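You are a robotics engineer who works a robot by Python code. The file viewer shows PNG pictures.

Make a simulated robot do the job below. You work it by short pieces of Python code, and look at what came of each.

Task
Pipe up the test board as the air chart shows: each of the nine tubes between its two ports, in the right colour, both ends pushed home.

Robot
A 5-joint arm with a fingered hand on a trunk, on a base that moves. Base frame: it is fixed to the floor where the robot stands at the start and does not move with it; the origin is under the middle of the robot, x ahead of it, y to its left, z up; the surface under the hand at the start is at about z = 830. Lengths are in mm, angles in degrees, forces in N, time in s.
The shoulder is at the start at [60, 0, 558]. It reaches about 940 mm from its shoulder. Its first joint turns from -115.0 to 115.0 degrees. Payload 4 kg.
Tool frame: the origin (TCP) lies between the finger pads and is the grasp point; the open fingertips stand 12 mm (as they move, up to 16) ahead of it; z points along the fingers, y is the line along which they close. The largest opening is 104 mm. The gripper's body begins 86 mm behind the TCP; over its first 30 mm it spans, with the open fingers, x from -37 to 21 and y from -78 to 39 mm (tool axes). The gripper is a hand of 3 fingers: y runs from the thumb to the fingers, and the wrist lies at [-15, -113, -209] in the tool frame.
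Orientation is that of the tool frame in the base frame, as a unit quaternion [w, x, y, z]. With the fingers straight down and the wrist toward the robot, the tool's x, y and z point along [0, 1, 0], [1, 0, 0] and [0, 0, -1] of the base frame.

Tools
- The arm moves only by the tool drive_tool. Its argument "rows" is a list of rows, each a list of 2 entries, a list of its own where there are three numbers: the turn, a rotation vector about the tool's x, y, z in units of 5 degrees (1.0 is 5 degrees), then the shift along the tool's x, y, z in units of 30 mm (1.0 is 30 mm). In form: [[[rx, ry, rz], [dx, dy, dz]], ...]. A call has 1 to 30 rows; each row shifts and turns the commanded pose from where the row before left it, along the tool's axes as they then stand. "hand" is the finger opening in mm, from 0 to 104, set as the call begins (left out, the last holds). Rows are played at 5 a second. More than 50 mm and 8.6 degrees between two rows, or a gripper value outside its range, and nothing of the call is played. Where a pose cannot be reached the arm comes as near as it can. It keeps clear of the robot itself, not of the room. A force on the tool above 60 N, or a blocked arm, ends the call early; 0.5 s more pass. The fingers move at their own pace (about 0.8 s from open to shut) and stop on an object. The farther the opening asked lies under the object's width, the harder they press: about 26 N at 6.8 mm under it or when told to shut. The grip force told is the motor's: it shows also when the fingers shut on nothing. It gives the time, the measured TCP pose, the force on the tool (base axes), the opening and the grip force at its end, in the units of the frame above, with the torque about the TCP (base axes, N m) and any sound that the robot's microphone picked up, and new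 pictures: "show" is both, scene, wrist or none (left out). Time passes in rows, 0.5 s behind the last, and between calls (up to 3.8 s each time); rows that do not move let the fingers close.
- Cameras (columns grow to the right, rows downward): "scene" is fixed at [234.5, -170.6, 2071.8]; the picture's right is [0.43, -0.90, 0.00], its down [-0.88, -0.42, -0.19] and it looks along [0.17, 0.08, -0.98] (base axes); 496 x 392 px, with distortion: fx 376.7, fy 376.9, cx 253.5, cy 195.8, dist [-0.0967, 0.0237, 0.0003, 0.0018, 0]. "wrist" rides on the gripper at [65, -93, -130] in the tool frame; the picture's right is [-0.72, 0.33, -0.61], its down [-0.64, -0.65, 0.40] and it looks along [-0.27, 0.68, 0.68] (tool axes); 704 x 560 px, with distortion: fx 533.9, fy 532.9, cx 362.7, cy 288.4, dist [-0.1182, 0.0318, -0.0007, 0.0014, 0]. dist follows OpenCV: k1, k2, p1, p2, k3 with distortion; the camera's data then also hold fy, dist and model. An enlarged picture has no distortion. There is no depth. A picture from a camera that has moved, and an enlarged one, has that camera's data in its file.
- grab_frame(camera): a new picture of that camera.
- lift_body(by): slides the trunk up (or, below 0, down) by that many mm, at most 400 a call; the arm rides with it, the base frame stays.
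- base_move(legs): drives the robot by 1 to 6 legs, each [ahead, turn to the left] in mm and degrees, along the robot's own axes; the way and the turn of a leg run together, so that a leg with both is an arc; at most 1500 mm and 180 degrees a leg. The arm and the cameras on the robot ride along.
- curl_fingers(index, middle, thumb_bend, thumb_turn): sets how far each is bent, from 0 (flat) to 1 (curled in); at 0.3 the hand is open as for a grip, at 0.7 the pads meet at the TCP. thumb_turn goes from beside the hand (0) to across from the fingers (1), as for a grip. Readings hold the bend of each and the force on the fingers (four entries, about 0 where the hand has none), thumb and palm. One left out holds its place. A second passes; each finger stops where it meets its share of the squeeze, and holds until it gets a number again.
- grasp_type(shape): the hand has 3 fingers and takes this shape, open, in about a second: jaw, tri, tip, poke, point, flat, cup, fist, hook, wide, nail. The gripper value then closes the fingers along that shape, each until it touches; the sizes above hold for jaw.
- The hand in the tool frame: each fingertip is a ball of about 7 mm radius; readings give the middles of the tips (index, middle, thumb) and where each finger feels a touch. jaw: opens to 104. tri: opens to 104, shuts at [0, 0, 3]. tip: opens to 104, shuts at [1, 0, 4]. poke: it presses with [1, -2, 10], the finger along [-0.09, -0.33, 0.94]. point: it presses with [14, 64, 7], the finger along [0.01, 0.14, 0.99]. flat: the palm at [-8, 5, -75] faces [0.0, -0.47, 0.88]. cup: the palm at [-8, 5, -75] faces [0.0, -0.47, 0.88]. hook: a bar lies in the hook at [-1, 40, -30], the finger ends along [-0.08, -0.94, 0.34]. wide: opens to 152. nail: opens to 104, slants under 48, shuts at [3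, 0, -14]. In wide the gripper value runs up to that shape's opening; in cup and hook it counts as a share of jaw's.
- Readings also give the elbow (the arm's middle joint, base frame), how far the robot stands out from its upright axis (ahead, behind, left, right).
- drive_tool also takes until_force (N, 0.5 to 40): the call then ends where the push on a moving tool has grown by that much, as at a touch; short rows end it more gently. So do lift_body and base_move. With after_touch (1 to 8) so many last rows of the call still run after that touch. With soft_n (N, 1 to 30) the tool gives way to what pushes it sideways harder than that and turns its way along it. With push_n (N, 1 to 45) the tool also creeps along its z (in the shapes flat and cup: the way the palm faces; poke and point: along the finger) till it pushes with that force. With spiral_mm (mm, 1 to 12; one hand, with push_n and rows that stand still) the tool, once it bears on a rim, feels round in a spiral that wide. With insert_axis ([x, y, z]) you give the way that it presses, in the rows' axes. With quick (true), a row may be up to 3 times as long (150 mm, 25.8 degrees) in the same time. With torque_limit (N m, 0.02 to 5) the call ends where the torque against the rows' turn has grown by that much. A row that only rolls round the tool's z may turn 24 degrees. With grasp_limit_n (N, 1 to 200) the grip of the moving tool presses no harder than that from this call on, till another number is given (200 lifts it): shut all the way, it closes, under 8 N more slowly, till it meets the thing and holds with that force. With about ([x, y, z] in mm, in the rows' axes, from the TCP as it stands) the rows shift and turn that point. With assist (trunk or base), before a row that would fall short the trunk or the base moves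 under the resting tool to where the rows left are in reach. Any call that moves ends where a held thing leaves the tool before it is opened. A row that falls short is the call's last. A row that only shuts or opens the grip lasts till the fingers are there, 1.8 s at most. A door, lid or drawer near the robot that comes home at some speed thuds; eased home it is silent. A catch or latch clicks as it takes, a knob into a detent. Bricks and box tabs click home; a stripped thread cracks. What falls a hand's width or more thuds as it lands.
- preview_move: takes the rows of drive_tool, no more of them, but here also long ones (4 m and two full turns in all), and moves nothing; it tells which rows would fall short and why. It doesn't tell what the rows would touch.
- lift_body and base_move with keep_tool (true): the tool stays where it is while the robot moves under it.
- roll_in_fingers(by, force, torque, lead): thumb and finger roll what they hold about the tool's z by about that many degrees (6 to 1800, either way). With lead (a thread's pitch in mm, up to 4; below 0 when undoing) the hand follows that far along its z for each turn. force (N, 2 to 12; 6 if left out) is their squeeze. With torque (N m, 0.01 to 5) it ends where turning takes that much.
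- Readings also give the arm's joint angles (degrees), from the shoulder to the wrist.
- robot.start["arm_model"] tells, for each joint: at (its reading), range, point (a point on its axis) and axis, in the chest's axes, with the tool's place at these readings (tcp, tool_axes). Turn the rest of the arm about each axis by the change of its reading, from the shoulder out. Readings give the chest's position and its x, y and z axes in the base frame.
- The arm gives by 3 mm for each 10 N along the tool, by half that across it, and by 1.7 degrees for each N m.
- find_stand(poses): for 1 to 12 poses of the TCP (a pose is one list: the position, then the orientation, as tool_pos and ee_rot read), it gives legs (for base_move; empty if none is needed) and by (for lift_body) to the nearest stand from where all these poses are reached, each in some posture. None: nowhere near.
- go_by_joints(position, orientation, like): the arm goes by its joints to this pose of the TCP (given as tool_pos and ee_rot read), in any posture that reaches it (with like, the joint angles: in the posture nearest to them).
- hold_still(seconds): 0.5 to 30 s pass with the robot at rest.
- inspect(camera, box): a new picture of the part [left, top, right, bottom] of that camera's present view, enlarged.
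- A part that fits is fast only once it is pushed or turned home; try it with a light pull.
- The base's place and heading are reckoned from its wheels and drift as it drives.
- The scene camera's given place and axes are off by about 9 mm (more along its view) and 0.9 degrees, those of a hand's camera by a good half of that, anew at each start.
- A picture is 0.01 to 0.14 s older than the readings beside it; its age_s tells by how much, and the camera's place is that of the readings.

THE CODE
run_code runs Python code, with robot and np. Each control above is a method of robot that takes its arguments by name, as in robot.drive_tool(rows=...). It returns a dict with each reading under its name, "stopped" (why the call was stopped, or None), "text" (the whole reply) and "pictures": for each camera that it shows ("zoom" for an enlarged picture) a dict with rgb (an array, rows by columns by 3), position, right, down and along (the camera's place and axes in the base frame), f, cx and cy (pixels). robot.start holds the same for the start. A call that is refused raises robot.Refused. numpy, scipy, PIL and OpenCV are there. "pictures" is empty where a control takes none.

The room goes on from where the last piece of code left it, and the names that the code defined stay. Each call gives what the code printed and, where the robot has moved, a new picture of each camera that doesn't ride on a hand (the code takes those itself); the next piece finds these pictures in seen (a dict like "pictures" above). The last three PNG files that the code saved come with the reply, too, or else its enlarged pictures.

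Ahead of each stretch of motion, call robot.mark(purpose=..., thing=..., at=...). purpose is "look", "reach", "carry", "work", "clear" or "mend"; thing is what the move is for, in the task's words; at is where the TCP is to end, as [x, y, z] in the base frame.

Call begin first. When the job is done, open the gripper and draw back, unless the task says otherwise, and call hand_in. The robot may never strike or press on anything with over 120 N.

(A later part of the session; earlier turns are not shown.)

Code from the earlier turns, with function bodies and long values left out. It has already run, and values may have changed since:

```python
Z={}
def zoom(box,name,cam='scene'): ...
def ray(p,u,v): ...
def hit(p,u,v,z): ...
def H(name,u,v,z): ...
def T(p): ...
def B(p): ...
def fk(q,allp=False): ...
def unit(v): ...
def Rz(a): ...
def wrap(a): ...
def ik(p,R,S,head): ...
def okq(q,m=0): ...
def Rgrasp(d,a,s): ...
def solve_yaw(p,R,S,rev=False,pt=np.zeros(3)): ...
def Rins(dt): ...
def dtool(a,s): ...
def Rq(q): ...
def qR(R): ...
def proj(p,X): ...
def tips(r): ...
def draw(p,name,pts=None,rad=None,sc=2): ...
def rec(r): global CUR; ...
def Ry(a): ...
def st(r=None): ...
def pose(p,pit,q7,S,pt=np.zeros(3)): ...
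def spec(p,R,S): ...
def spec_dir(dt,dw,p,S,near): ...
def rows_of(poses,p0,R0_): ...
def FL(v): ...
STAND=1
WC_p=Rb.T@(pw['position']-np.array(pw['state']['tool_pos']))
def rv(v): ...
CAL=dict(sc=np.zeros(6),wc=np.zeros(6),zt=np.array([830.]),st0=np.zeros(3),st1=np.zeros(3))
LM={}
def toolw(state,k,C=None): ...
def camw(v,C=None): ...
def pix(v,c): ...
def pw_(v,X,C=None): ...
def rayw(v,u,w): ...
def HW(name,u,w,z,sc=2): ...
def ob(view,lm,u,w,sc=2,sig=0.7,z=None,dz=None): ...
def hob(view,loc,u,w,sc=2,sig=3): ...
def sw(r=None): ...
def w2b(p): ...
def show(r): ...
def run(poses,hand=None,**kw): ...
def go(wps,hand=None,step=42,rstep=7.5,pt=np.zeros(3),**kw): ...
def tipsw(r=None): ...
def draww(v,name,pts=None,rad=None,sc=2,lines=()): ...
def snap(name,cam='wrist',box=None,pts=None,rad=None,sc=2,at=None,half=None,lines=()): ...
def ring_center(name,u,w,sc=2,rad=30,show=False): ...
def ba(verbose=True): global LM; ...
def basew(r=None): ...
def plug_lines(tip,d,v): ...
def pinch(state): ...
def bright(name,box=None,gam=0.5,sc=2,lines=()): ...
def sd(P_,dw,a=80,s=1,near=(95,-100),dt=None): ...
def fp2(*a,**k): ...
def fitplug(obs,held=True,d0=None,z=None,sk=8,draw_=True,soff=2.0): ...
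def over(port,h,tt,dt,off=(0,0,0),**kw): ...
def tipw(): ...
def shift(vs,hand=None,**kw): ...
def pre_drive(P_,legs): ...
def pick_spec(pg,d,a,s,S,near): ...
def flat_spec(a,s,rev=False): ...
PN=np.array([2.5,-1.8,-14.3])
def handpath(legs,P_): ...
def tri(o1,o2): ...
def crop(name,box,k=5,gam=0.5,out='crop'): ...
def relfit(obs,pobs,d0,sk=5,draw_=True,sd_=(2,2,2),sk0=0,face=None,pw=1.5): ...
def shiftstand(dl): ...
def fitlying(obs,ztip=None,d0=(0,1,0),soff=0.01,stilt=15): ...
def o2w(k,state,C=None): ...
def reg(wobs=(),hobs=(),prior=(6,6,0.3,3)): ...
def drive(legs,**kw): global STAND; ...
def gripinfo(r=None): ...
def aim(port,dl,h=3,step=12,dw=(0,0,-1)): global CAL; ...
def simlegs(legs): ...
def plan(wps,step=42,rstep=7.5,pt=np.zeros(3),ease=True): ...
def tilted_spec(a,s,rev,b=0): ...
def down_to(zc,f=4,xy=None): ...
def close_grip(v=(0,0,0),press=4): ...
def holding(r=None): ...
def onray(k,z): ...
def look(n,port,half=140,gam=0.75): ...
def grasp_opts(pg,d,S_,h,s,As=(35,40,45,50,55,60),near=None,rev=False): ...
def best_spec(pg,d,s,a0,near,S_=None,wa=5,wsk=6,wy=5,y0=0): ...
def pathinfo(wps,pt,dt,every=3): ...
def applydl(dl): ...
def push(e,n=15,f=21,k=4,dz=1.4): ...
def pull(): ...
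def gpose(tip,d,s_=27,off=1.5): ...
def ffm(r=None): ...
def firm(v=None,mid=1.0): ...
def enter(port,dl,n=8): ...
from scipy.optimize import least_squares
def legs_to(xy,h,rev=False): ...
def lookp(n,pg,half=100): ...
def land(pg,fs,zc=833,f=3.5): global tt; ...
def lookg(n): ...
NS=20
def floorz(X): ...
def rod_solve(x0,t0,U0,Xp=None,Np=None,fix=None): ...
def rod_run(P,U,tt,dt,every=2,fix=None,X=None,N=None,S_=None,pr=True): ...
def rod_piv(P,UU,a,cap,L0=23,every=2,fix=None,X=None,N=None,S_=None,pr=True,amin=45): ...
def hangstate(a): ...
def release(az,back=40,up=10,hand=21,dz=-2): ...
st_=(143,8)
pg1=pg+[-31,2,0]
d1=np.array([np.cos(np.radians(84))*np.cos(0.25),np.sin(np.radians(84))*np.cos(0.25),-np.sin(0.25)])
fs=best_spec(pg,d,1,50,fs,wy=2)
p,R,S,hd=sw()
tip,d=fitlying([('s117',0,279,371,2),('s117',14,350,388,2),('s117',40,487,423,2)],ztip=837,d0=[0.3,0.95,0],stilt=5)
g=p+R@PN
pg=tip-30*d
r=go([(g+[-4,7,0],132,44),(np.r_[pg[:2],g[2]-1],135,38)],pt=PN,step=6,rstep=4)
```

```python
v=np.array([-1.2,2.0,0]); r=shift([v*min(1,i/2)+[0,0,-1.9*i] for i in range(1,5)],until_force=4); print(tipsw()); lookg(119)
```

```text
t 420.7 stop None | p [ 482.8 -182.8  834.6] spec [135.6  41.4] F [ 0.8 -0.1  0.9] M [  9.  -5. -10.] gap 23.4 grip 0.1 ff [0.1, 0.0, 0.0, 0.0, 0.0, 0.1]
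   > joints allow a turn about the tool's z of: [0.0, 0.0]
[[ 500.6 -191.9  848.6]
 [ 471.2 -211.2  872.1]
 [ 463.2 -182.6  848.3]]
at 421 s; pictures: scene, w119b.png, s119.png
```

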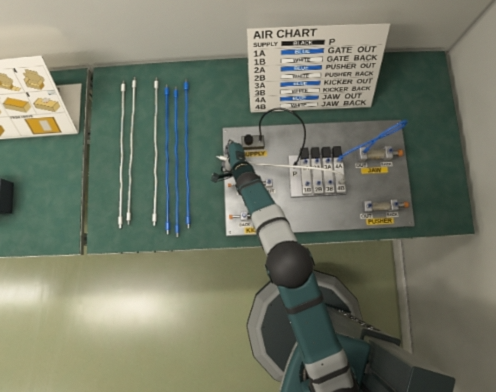

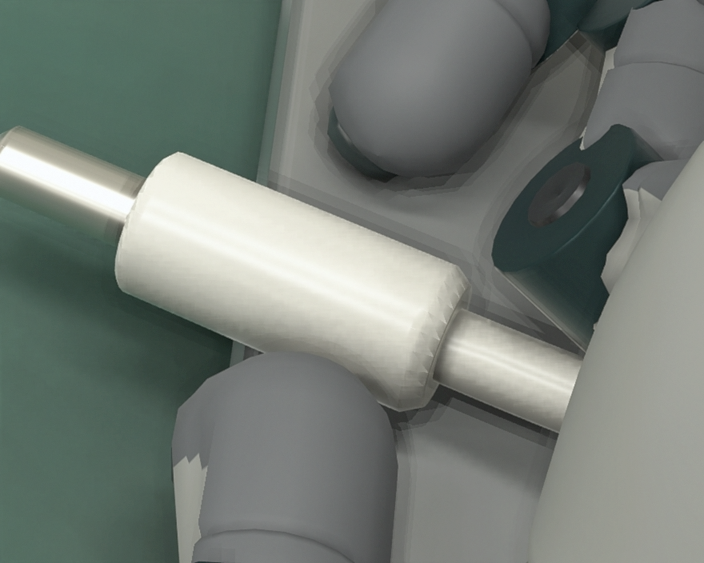

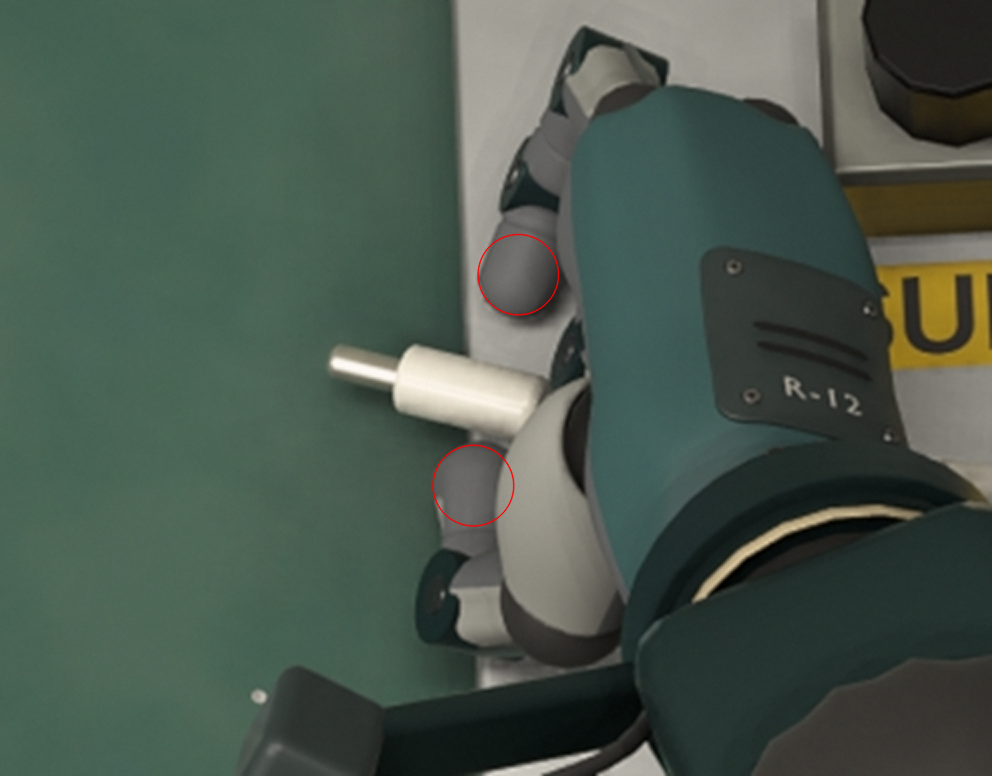

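```python
r=shift([[-0.8,2,-1],[-1.2,3.2,-2]]); r=firm(); show(CUR); lookg(120)
```

```text
t 421.6 stop None | p [ 482.9 -180.9  834.4] spec [135.3  41.3] F [ 0.5 -0.4  3.5] M [-18.  10.   0.] gap 24.6 grip 0.1 ff [2.0, 0.0, 0.1, 0.1, 1.6, 0.0]
   > touch: [[-3.5, 21.8, -9.2], -, [-2.2, -19.2, -7.8]]
   > joints allow a turn about the tool's z of: [0.0, 0.0]
422.3 gap 13.3 grip 0.1 ff 2.1 2.8 balls 26.6 touch-centre [-3.9  0.   6.3]
422.8 gap 8.1 grip 26.1 ff 19.6 19.8 balls 21.0 touch-centre [0.7 0.9 2.2]
423.8 gap 5.5 grip 24.9 ff 26.3 23.1 balls 20.9 touch-centre [0.2 0.9 2.3]
t 423.8 stop None | p [ 482.1 -180.1  832.7] spec [135.3  41.4] F [0.6 0.2 3.6] M [ -1. -22.  40.] gap 5.5 grip 24.9 ff [26.3, 0.1, 0.0, 0.0, 23.1, 0.0]
   > mean force: [0.3, 0.79, 3.63]
   > touch: [[3.6, 5.9, -12.3], -, [2.6, -7.4, -13.6]]
at 424 s; pictures: scene, w120b.png, s120.png
```

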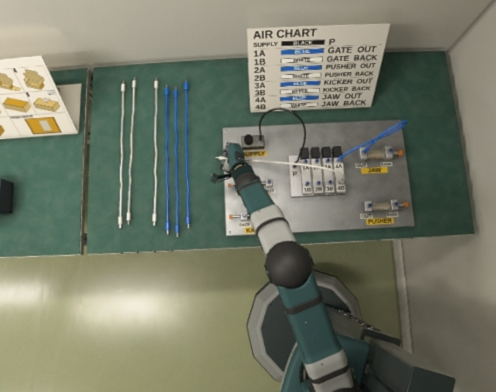

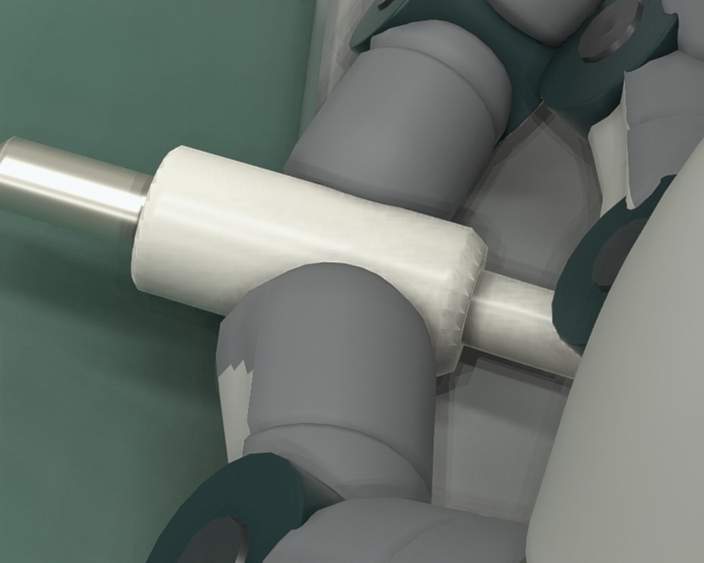

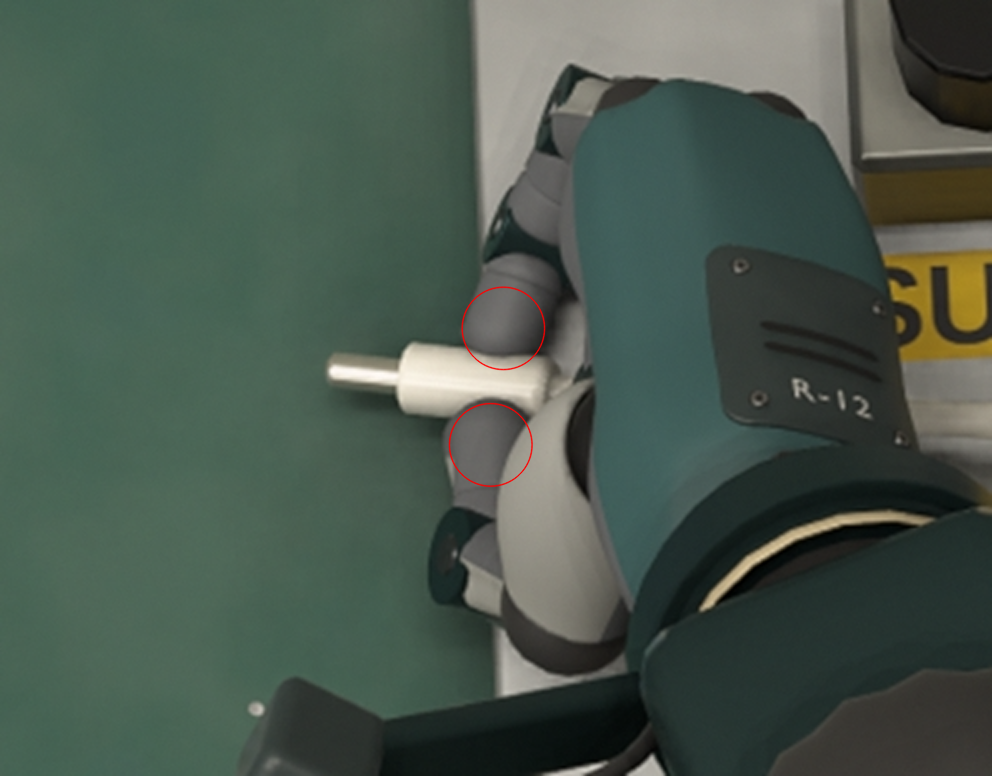

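```python
tt,dt=fitplug([('w120',0,-8,170,1),('w120',14,152,216,1),('w120',40,470,303,1)],d0=dtool(50,1),draw_=False)
k='st%d'%STAND; CAL[k]=CAL[k]+[9,-6,0,0]
S=sw()[2]; wJ=sd(LM['JB']+[0,0,26],[0,0,-1],dt=dt,near=(121,-63)); t0=tipw(); print(wJ)
robot.mark(purpose='carry',thing='white tube, second end to JAW BACK',at=w2b(pose(*wJ,S,tt)[0]))
wps=[(t0+[-8,4,45],137,36),([380,-270,975],136,-5),([290,-450,985],126,-48),([285,-600,975],123,-60),([380,-710,955],122,-64),wJ]
pathinfo(wps,tt,dt,4)
r=go(wps,pt=tt,step=38,rstep=6.5); gripinfo()
look(121,'JB',half=150); snap('s121o','scene',box=[230,70,440,235])
```

```text
fit cost 1.1 tip [ 487.1 -154.3  840.8] d [ 22.  96. -18.] tilt from down 79.5 az 76.9 scene off [0. 0.] scale 1.018
  in tool: tip [26.9 -1.8  5. ] a 51.8 skew -1.6 pinch from tip 29.9
(array([ 467.1, -732.6,  920.5]), np.float64(118.48882916994313), np.float64(-63.2874048980844))
pt [ 439.6 -195.9  945.7] spec [137.  17.] plug az 92 el -27 y az 3 el 5 cam [ 337. -189. 1080.] wr [ 315. -286. 1137.] J [ 52.  38. 100.  -1.]
pt [ 351.  -310.5  979.3] spec [134. -17.] plug az 107 el -50 y az 23 el 7 cam [ 227. -290. 1093.] wr [ 222. -360. 1182.] J [ 59.  19. 122.  -7.]
pt [ 289.6 -455.4  985. ] spec [126. -49.] plug az 113 el -76 y az 33 el 4 cam [ 146. -412. 1063.] wr [ 131. -443. 1171.] J [ 72.   9. 141. -24.]
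pt [ 289.8 -622.5  972.6] spec [123. -61.] plug az 133 el -85 y az 23 el -0 cam [ 157. -539. 1037.] wr [ 137. -546. 1149.] J [ 90.  16. 136. -29.]
pt [ 413.7 -723.   943.5] spec [121. -64.] plug az 167 el -87 y az 20 el -1 cam [ 284. -631. 1002.] wr [ 262. -631. 1113.] J [ 94.  38. 106. -22.]
pt [ 467.1 -732.6  920.5] spec [118. -63.] plug az -20 el -90 y az 21 el 2 cam [ 334. -642.  972.] wr [ 307. -642. 1083.] J [ 92.  47.  95. -23.]
22 rows
t 429.3 stop None | p [ 475.4 -746.1  943.8] spec [118.8 -63.5] F [-0.1 -0.   0. ] M [49.  7. 10.] gap 5.2 grip 21.4 ff [21.5, 0.0, 0.1, 0.0, 21.5, 0.0]
   > touch: [[3.9, 5.3, -13.8], -, [3.4, -7.1, -14.1]]
   > joints allow a turn about the tool's z of: [0.0, 0.0]
429.3 gap 5.2 grip 21.4 ff 21.5 21.5 balls 19.1 touch-centre [ 0.1 -0.1  0.9]
at 429 s; pictures: scene, w121b.png, s121.png, s121o.png
```

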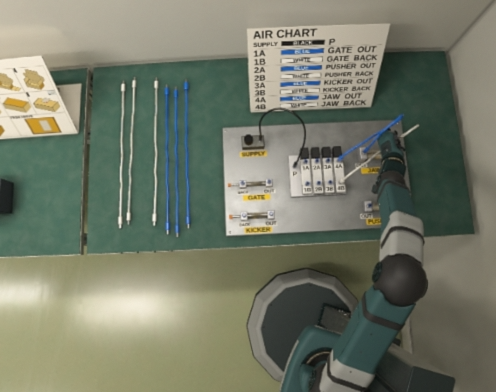

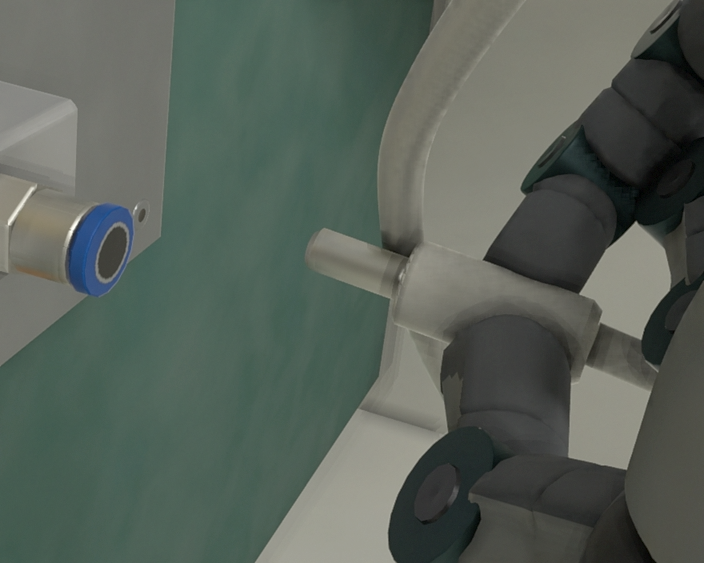

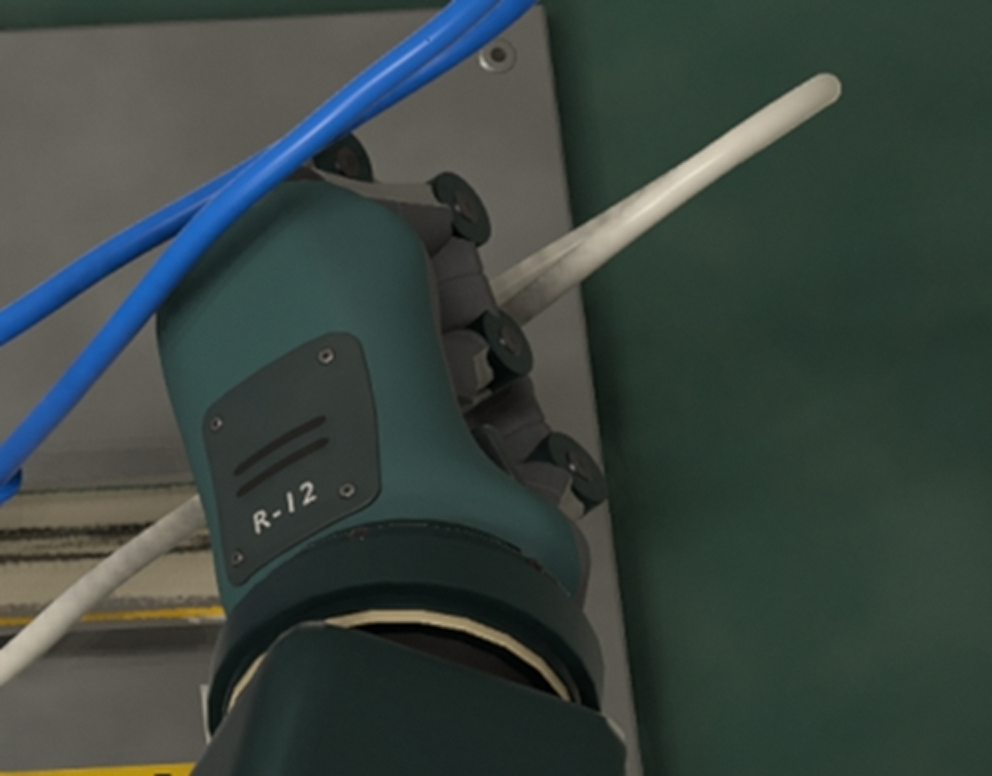

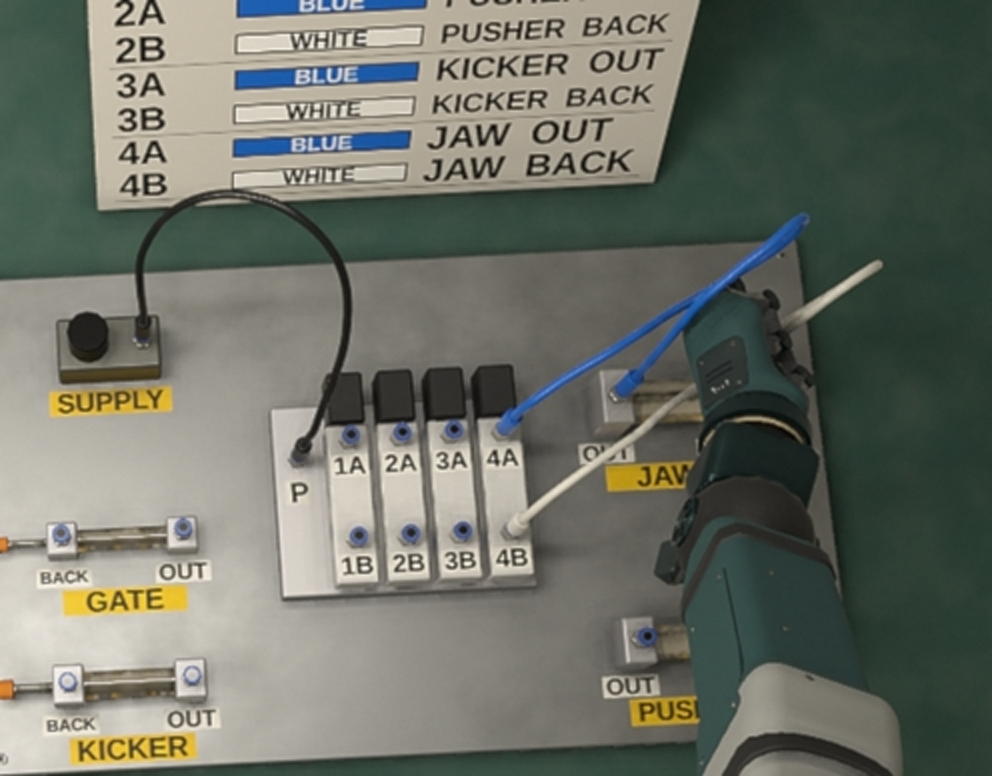

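```python
SCR={'s120':({0:(740,265),1:(878,307),2:(758,398),3:(901,440)},{0:(502,320),2:(490,441)},None),
's118':({0:(739,264),1:(876,306),2:(757,393),3:(897,435)},{0:(520,274),2:(476,486)},None),
's117':({0:(788,323),1:(920,376),2:(803,467),3:(936,518)},{0:(531,272),2:(466,487)},None),
's80':({0:(599,135),1:(748,111),2:(662,239)},{0:(461,281),2:(513,474)},None),
's70':({2:(438,130),3:(358,107),0:(421,238),1:(343,215)},{0:(508,443),2:(564,325)},None),
's88':({0:(289,625),1:(364,543),2:(355,756),3:(438,677)},{},'JO'),
's76':({0:(321,708),1:(385,629),3:(474,763)},{},'A4')}
def px2(u,w): return np.array([(u+0.5)/2-0.5,(w+0.5)/2-0.5])
def fS(x):
    Q=x[:12].reshape(4,3); e=[]
    for j,(n_,(sc_,ft,port)) in enumerate(SCR.items()):
        v=Z[n_]; p_,R_=toolw(v['state'],v['stand']); p_=p_+np.r_[x[12+2*j:14+2*j],0]
        for i,uv in sc_.items(): e.append((pw_(v,p_+R_@Q[i])[0]-px2(*uv))/1.0)
        for i,uv in ft.items(): e.append((pw_(v,p_+R_@np.array(v['state']['fingertips'][i]))[0]-px2(*uv))/2.5)
        if port: e.append((p_+R_@pinch(v['state'])-LM[port])[:2]/0.8)
    return np.concatenate(e)
o=least_squares(fS,np.r_[np.tile([0,40,-100.],4),np.zeros(14)]); SCREW=o.x[:12].reshape(4,3); print(SCREW,o.cost,o.x[12:].reshape(-1,2)); print(np.round(o.fun,1))
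def regs(n_,sc_,apply=True):
    v=Z[n_]; p_,R_=toolw(v['state'],v['stand'])
    o=least_squares(lambda x:np.concatenate([pw_(v,p_+np.r_[x,0]+R_@SCREW[i])[0]-px2(*uv) for i,uv in sc_.items()]),[0,0]); print('screws: hand shift',o.x,'res',np.round(o.fun,1))
    if apply: applydl(np.r_[o.x,0])
    return o.x
regs('s121',{0:(216,423),1:(325,356),2:(237,557),3:(347,490)},apply=False)
```

```text
[[   3.3    1.2 -115.5]
 [ -21.4    2.  -115.7]
 [   2.8  -23.8 -134. ]
 [ -22.2  -23.  -134.2]] 22.154457686423807 [[-8.2  6.5]
 [-7.9  5.2]
 [-7.8  5.7]
 [-7.1  3.5]
 [-1.4 -2.5]
 [-1.  -0.6]
 [-2.  -0.1]]
[-0.  -0.5  0.7  0.5 -0.2 -0.7 -0.1  0.4 -0.4  0.7 -0.5 -0.2  0.2 -0.4  0.1  0.6 -0.4 -0.2 -0.1  1.   0.6 -1.3  0.3 -1.4  0.4 -0.2 -0.3  0.4 -0.3 -0.4  0.1
  1.3  0.  -1.4  0.2 -1.4 -0.1  0.5 -0.5  0.2  0.8 -1.  -0.6  0.4  0.1  0.4  0.3 -0.   0.   0.4  0.4  0.  -0.1 -0.  -0.7 -0.7 -0.9 -0.3  0.   0.  -0.7 -0.6
  1.8  0.8 -1.4 -1.2 -2.2 -0.6  0.8  0.1 -0.9  0.  -1.1  0.3  0.8 -2.8]
screws: hand shift [5.3 2.1] res [ 1.   0.4  1.   0.2 -1.6 -0.3 -0.4 -0.2]
at 429 s; pictures: none, as the robot has not moved
```

```python
regs('s121',{0:(216,423),1:(325,356),2:(237,557),3:(347,490)})
tt,dt,dl=relfit([('w121',0,314,249,1),('w121',14,405,282,1),('w121',40,588,341,1)],[('w121','JB',114,252,1)],dt,sd_=(1,1,3),draw_=True,sk=4)
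```

```text
screws: hand shift [5.3 2.1] res [ 1.   0.4  1.   0.2 -1.6 -0.3 -0.4 -0.2]
fit cost 2.1 tip-port [ 9.4  3.1 25.4] sd [1.9 1.2 0.7] d [   2.    4. -100.] tilt 2.7 hand shift [1.  1.4 0.2] scale 1.002
  in tool: tip [27.7 -0.6  3.8] a 53.4 skew 0.8 pinch from tip 29.9 axis-pinch [ 0.  -0.1 -0. ] face -12.2
at 429 s; pictures: w121f.png
```

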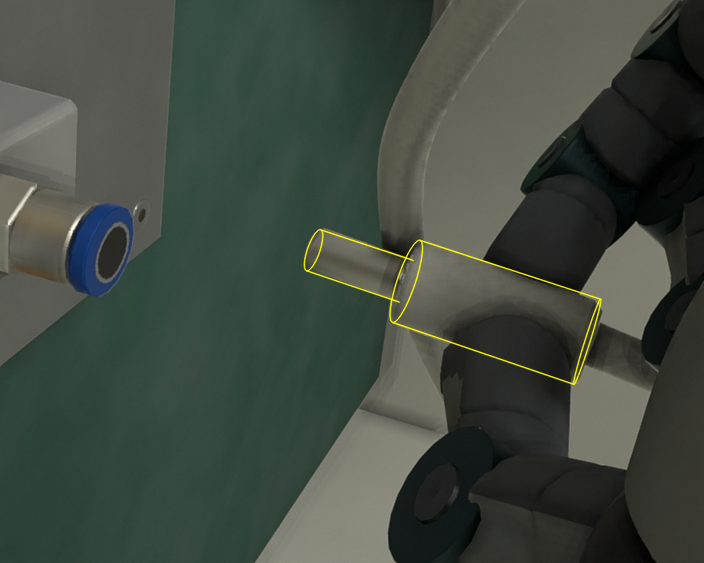

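```python
r=aim('JB',dl,4); gripinfo(); look(122,'JB',half=110)
```

```text
t 430.3 stop None | p [ 473.4 -742.6  921.5] spec [119.  -66.5] F [-0.7 -0.4  0.3] M [41. 12. 20.] gap 5.2 grip 21.9 ff [21.6, 0.0, 0.0, 0.0, 21.5, 0.0]
   > touch: [[3.7, 4.8, -14.1], -, [2.8, -6.5, -13.7]]
   > joints allow a turn about the tool's z of: [0.0, 0.0]
430.3 gap 5.2 grip 21.9 ff 21.6 21.5 balls 18.6 touch-centre [-0.7  0.2  0.8]
at 430 s; pictures: scene, w122b.png, s122.png
```

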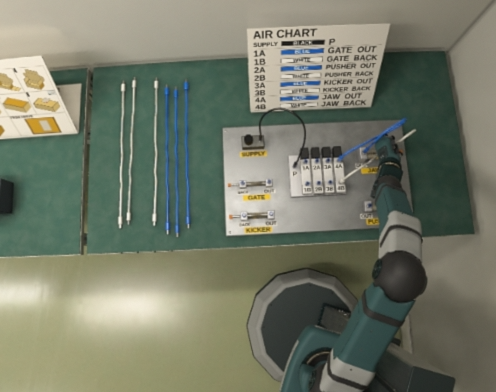

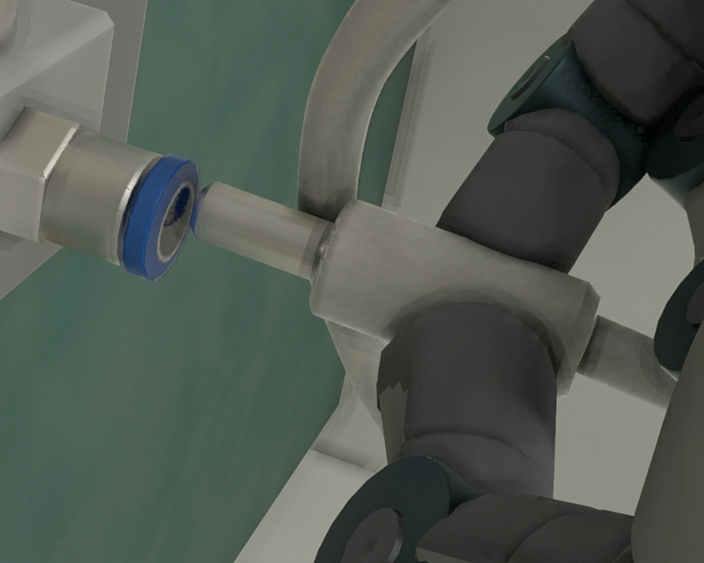

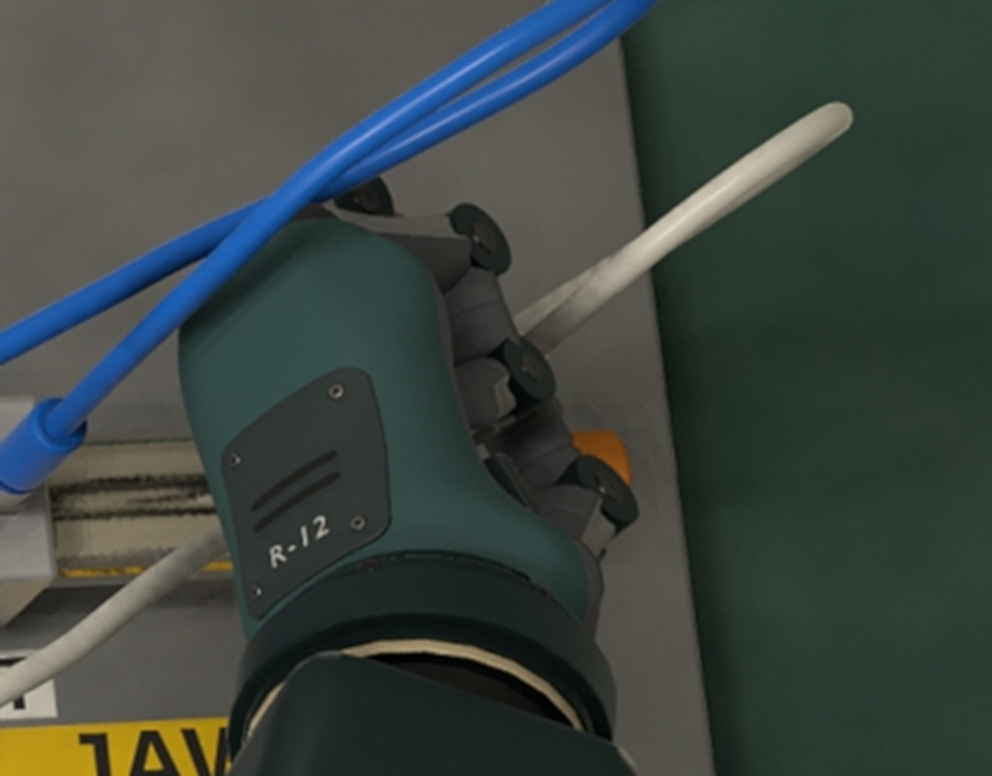

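```python
regs('s122',{0:(234,459),1:(336,391),2:(256,592),3:(358,523)})
tt,dt,dl=relfit([('w122',0,200,208,1),('w122',14,330,254,1),('w122',40,578,335,1)],[('w122','JB',178,221,1)],dt,sd_=(1,1,3),draw_=False,sk=4)
r=enter('JB',dl); look(123,'JB',half=100)
```

```text
screws: hand shift [-1. -2.] res [ 1.1  0.9  0.9  0.4 -1.6 -0.8 -0.3 -0.5]
fit cost 2.2 tip-port [-0.3  2.3  2.3] sd [1.9 1.2 0.6] d [  -4.    3. -100.] tilt 2.9 hand shift [ 0.9  1.5 -0.2] scale 0.996
  in tool: tip [28.2 -0.9  3.1] a 55.7 skew -0.8 pinch from tip 30.2 axis-pinch [0.  0.4 0. ] face -9.4
[ 0.3 -2.3 -2.3]
t 432.0 stop stopped in row 6: the force on the tool changed by as much as was asked; the commanded pose now lies on the row's line, as far along as the tool got | p [ 474.4 -746.9  920.2] spec [118.9 -66.5] F [-0.1  0.9  1.8] M [33. 39.  0.] gap 5.2 grip 22.0 ff [22.0, 0.1, 0.1, 0.0, 22.1, 0.0]
   > touch: [[3.2, 5.2, -13.6], -, [2.9, -6.5, -13.6]]
   > joints allow a turn about the tool's z of: [0.0, 0.0]
   > stopped in row 6: the force on the tool changed by as much as was asked; the commanded pose now lies on the row's line, as far along as the tool got
432.0 gap 5.2 grip 22.0 ff 22.0 22.1 balls 20.2 touch-centre [-0.5 -0.4  0.8]
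tip [ 0.8 -1.6  1.2] pinch [ 2.  -2.8 31.4]
at 432 s; pictures: scene, w123b.png, s123.png
```

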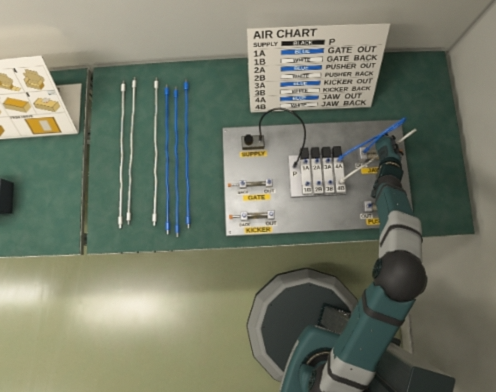

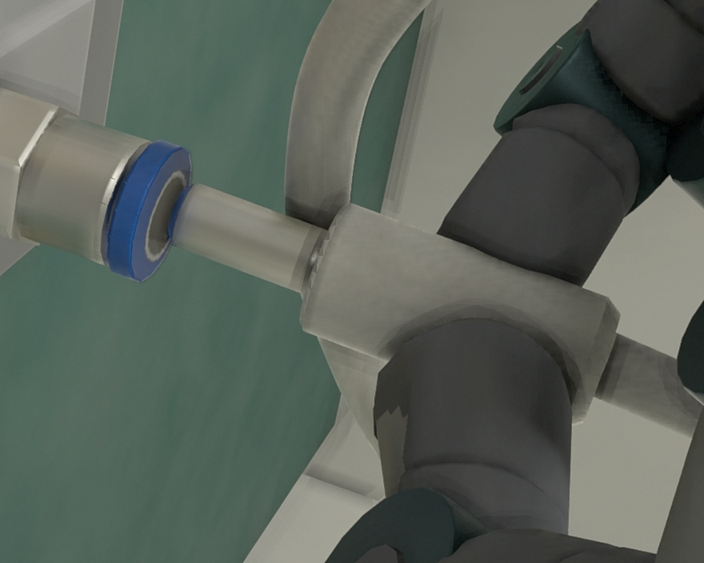

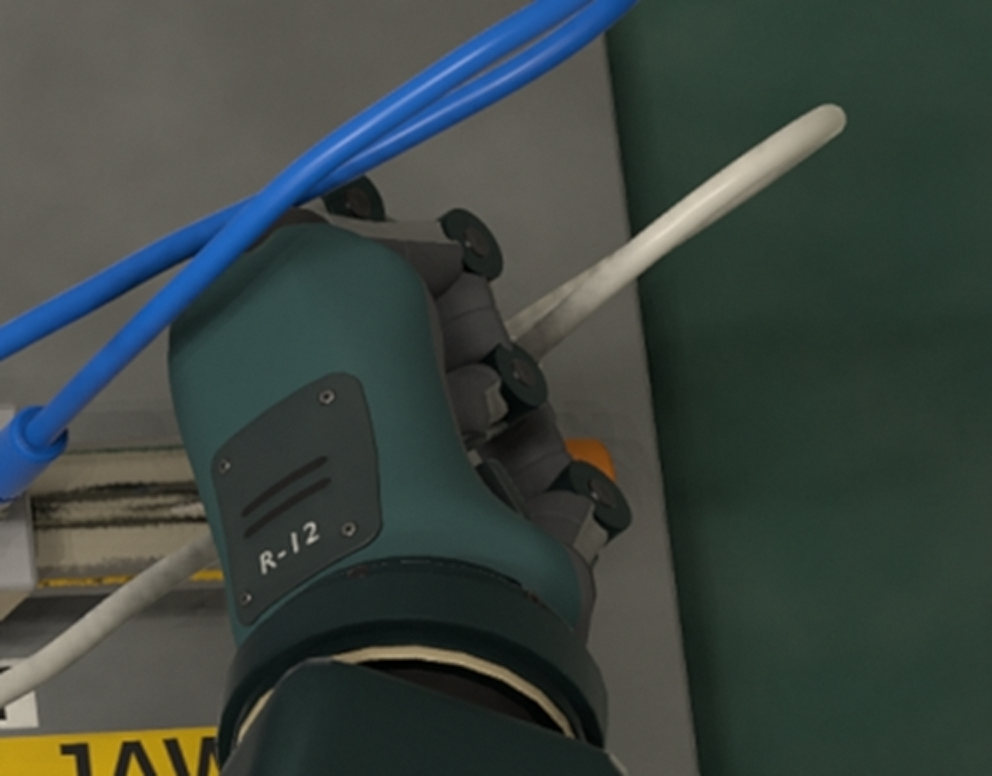

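```python
snap('w124',at=LM['JB']+[0,0,4],half=40,sc=None); bright('w124',sc=1,gam=0.8)
regs('s123',{0:(224,466),1:(327,397),2:(246,598),3:(349,529)},apply=False)
p,R,S,hd=sw(); print(p+R@(WC_p+CAL['wc'][:3])-LM['JB'])
```

```text
screws: hand shift [-1.5  0.2] res [ 1.3  0.3  1.   0.4 -1.7 -0.5 -0.5 -0.2]
[-139.6   83.8   50.8]
at 432 s; pictures: w124b.png
```

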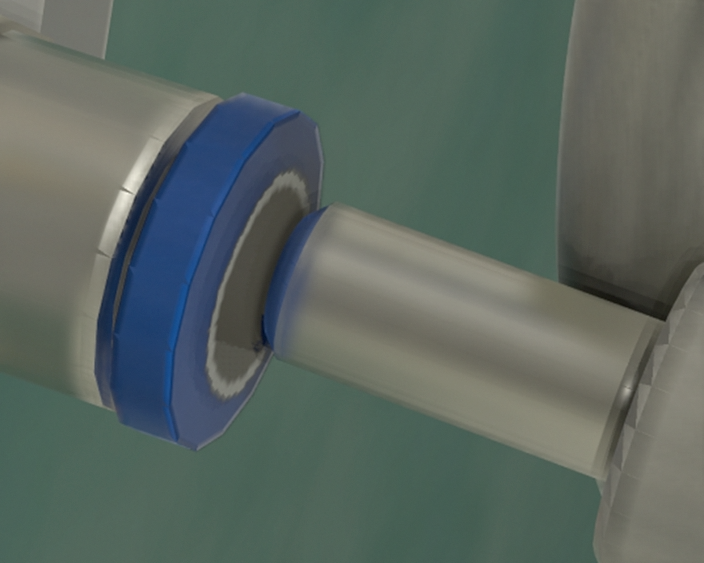

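```python
def retry(v,n=9,f=5):
    v=np.array(v,float)
    r=shift([[0,0,2],[v[0]*0.6,v[1]*0.6,2.5],[v[0],v[1],2]]+[[v[0],v[1],2-1.3*i] for i in range(1,n+1)],until_force=f); gripinfo(); return r
r=retry([-2.9,1.0]); snap('w125',at=LM['JB']+[0,0,6],half=55,sc=None); bright('w125',sc=1,gam=0.8); snap('s125','scene',at=sw()[0],half=30)
```

```text
t 435.1 stop stopped in row 12: the force on the tool changed by as much as was asked; the commanded pose now lies on the row's line, as far along as the tool got | p [ 471.  -744.6  916.6] spec [118.9 -66.5] F [-0.7  1.1  1.7] M [36.  3. 20.] gap 5.2 grip 22.2 ff [22.2, 0.1, 0.1, 0.0, 22.2, 0.1]
   > touch: [[4.0, 4.9, -13.8], -, [2.1, -6.9, -13.7]]
   > joints allow a turn about the tool's z of: [0.0, 0.0]
   > stopped in row 12: the force on the tool changed by as much as was asked; the commanded pose now lies on the row's line, as far along as the tool got
435.1 gap 5.2 grip 22.2 ff 22.2 22.2 balls 21.3 touch-centre [ 0.  -0.2  0.8]
at 435 s; pictures: scene, w125b.png, s125.png
```

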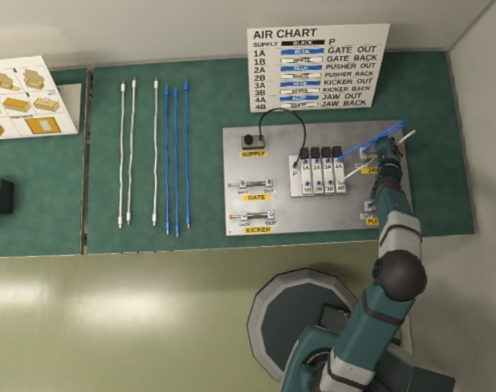

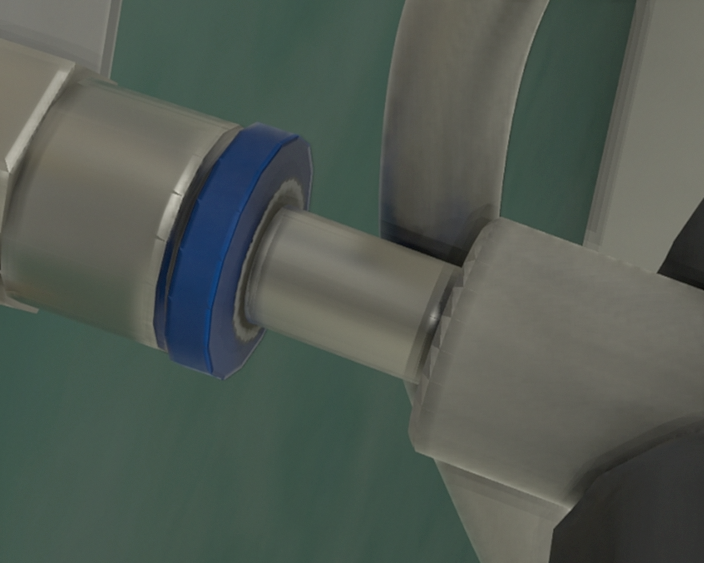

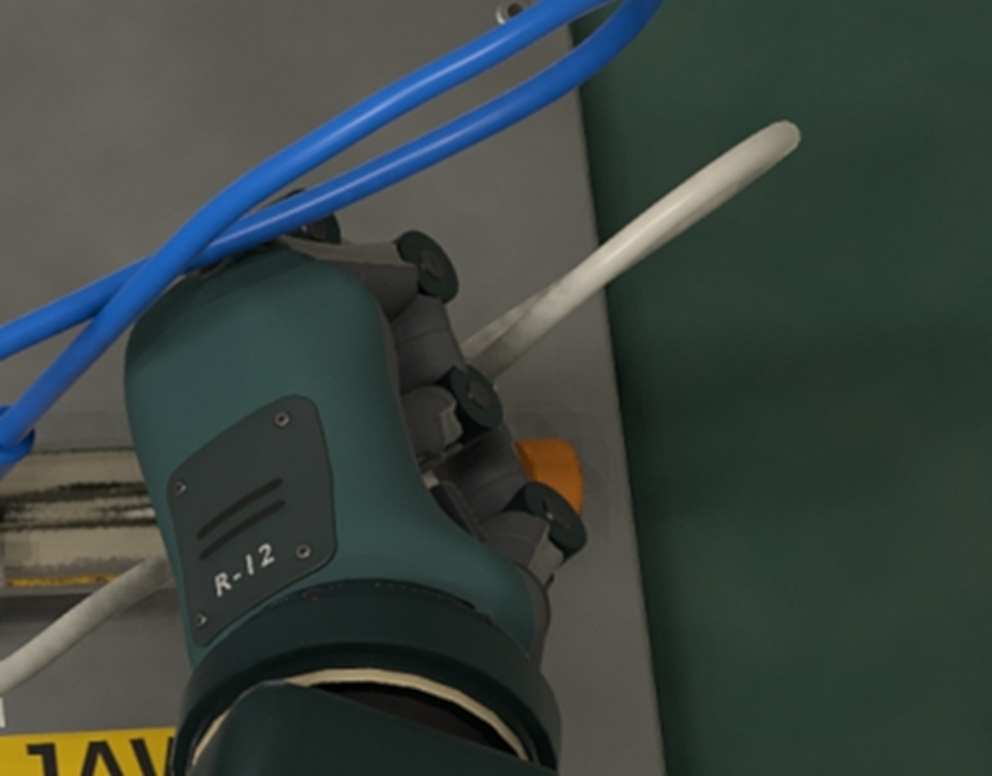

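```python
p,R,S,hd=sw(); Pin=(p.copy(),spec(p,R,S)); t0=tipw(); sp=spec(p,R,S)
robot.mark(purpose='mend',thing='white tube, free the loop from under the plug',at=w2b(p+[0,0,20]))
a_=np.radians(212); tl=np.radians(22); dw=np.array([np.cos(a_)*np.sin(tl),np.sin(a_)*np.sin(tl),-np.cos(tl)])
w=sd(t0+[-12,-8,20],dw,dt=dt,near=sp); print(w,sp); pp,RR=pose(*w,S,tt); print(pp+RR@WC_p,pp+RR@[5,50,-38])
r=go([(t0+[0,0,11],*sp),w],pt=tt,step=6,rstep=4); gripinfo(); look(126,'JB',half=130)
```

```text
(array([ 452.5, -739.8,  912.1]), np.float64(130.22547574645736), np.float64(-87.36748299053416)) (np.float64(118.92971458025522), np.float64(-66.45176600351144))
[ 321.1 -668.8  989. ] [ 492.9 -687.5  933.6]
t 437.5 stop None | p [ 468.1 -746.2  934.5] spec [130.2 -87.2] F [-0.3  0.4  0.1] M [-35.  19.  30.] gap 5.2 grip 21.8 ff [21.7, 0.0, 0.1, 0.0, 21.4, 0.0]
   > touch: [[4.1, 5.1, -14.4], -, [2.7, -6.7, -13.9]]
   > joints allow a turn about the tool's z of: [10.0, -10.0]
437.5 gap 5.2 grip 21.8 ff 21.7 21.4 balls 19.4 touch-centre [-0.1  0.2  0.7]
at 437 s; pictures: scene, w126b.png, s126.png
```

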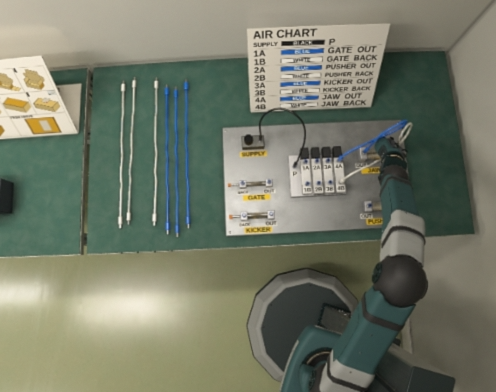

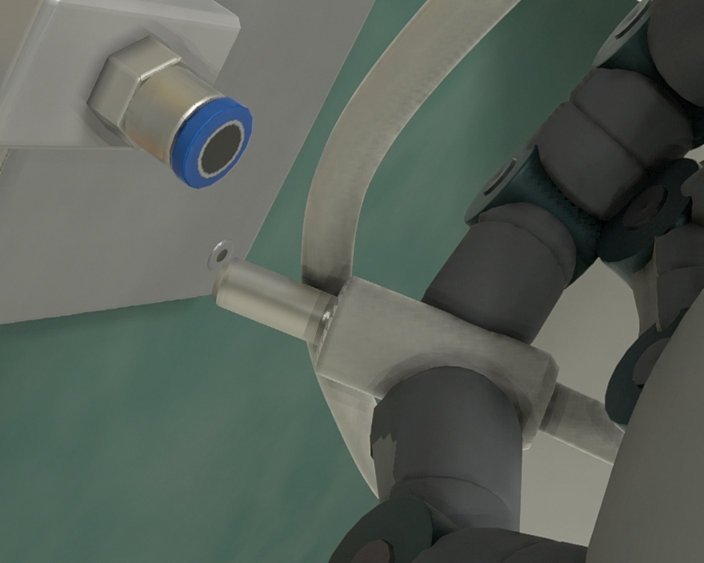

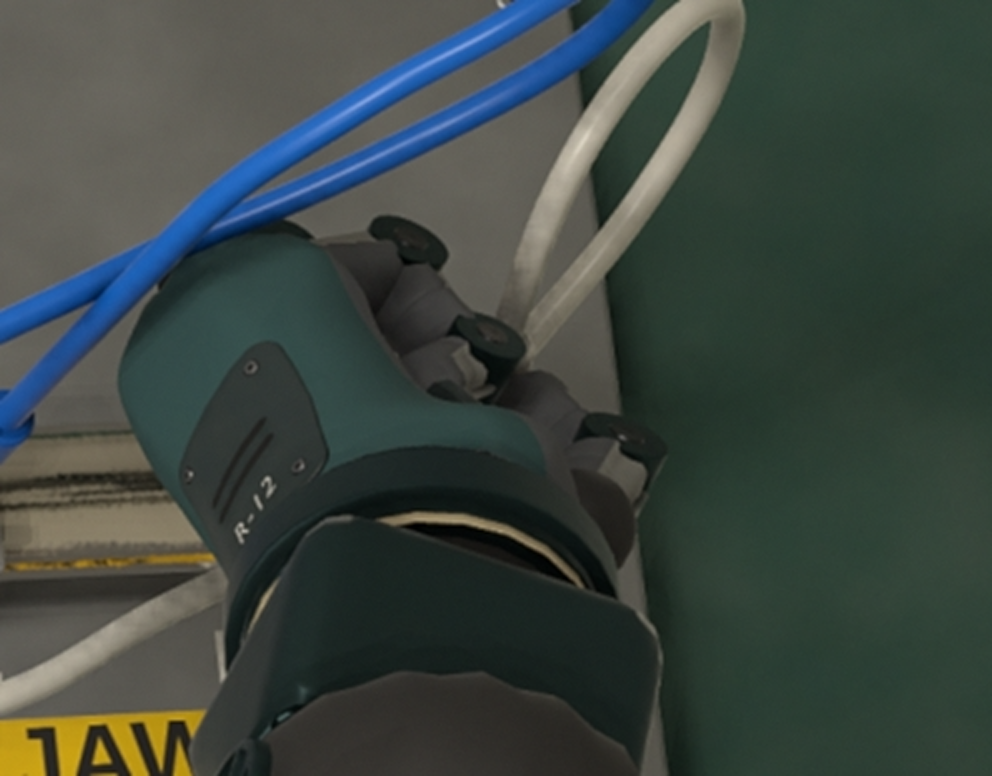

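```python
def loopcross(tipP,U0_=None):
    x0=LM['B4']+[0,0,26]; rear=np.array(tipP,float)+[0,0,40]; e=unit(np.r_[(rear-x0)[:2],0])
    ang=np.interp(np.linspace(0,1,NS+1),[0,0.2,0.4,0.95,1],[10,105,95,-170,-180])
    Ui=np.array([e*np.sin(np.radians(a))+[0,0,np.cos(np.radians(a))] for a in ang]) if U0_ is None else U0_
    t,X,N,M=rod_solve(x0,np.array([0,0,1.]),Ui,fix=(rear,np.array([0,0,-1.])))
    s=(X-rear)@e; i=np.where((s[:-1]<0)&(s[1:]>=0))[0]
    z=np.interp(0,s[i[0]:i[0]+2],X[i[0]:i[0]+2,2]) if len(i) else np.nan
    return z-tipP[2],s.max(),X[:,2].max()
for P_ in ([467,-732,900],[467,-732,950],[467,-732,1000],[467,-732,1050],[400,-700,950],[400,-700,1000],[330,-660,960],[480,-780,950],[480,-780,1000]): print(P_,np.round(loopcross(P_)))
```

```text
[467, -732, 900] [  87.    1. 1104.]
[467, -732, 950] [   0.   72. 1039.]
[467, -732, 1000] [ -17.   70. 1083.]
[467, -732, 1050] [ -33.   66. 1125.]
[400, -700, 950] [  16.   93. 1059.]
[400, -700, 1000] [ -12.   90. 1099.]
[330, -660, 960] [  21.  102. 1084.]
[480, -780, 950] [  -3.   54. 1026.]
[480, -780, 1000] [  43.    1. 1135.]
at 437 s; pictures: none, as the robot has not moved
```

```python
crop('s111o',(820,250,940,350),k=7,gam=0.8)
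print([HW('s85',*q,876) for q in ((745,368),(843,365),(865,545),(765,550))], HW('s85',970,425,864),HW('s85',970,525,857))
print(tri(('s85',843,365,2),('w121',76,102,1)),tri(('s85',745,368,2),('w121',76,102,1)))
```

```text
[array([ 486.5, -722.6,  876. ]), array([ 486.1, -742.8,  876. ]), array([ 447.8, -742.8,  876. ]), array([ 447.8, -722.3,  876. ])] [ 475.5 -772.3  864. ] [ 456.1 -772.6  857. ]
(array([ 485.6, -742. ,  877.9]), np.float64(18.755581722511216)) (array([ 486.6, -722.7,  875.8]), np.float64(0.25285870570408664))
at 437 s; pictures: crop.png
```

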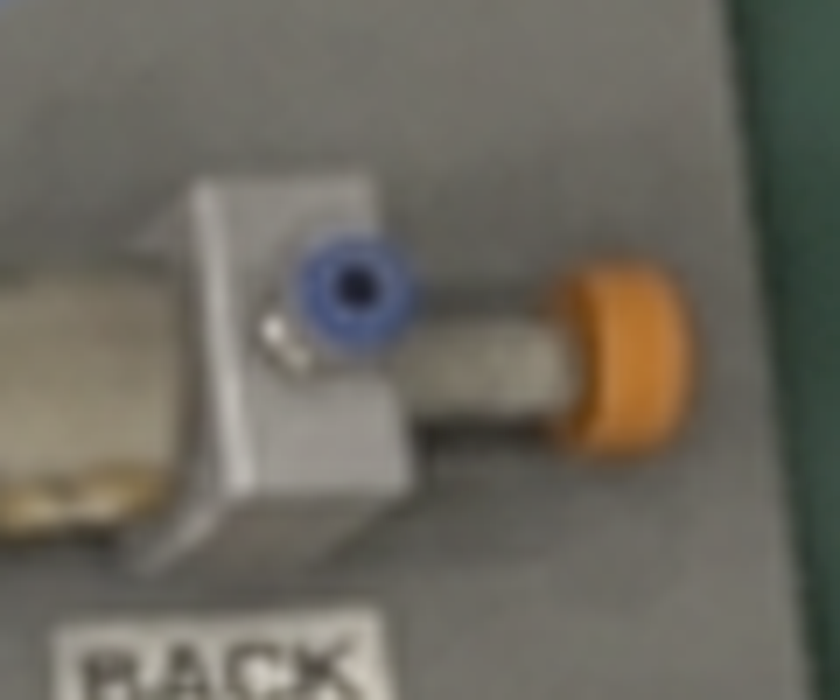

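```python
bias=LM['JB']-[0,0,4.5]-t0; print(bias)
A1=np.array([488.5,-749.5,874.])-bias; A2=np.array([472,-759.5,874.])-bias
r=go([(A1+[0,0,30],*sp),(A1+[0,0,14],*sp),(A1,*sp)],pt=tt,step=10,rstep=5); gripinfo(); look(127,'JB',half=130)
```

```text
[ 2.6 -0.8 -2.1]
t 439.6 stop None | p [ 493.4 -761.3  900.7] spec [119.  -66.5] F [-0.1  0.   0.2] M [49.  7. 10.] gap 5.1 grip 21.3 ff [21.6, 0.0, 0.0, 0.0, 21.3, 0.0]
   > touch: [[4.2, 4.7, -13.4], -, [2.6, -7.5, -14.3]]
   > joints allow a turn about the tool's z of: [0.0, 0.0]
439.6 gap 5.1 grip 21.3 ff 21.6 21.3 balls 19.4 touch-centre [-0.  -0.4  0.9]
at 440 s; pictures: scene, w127b.png, s127.png
```

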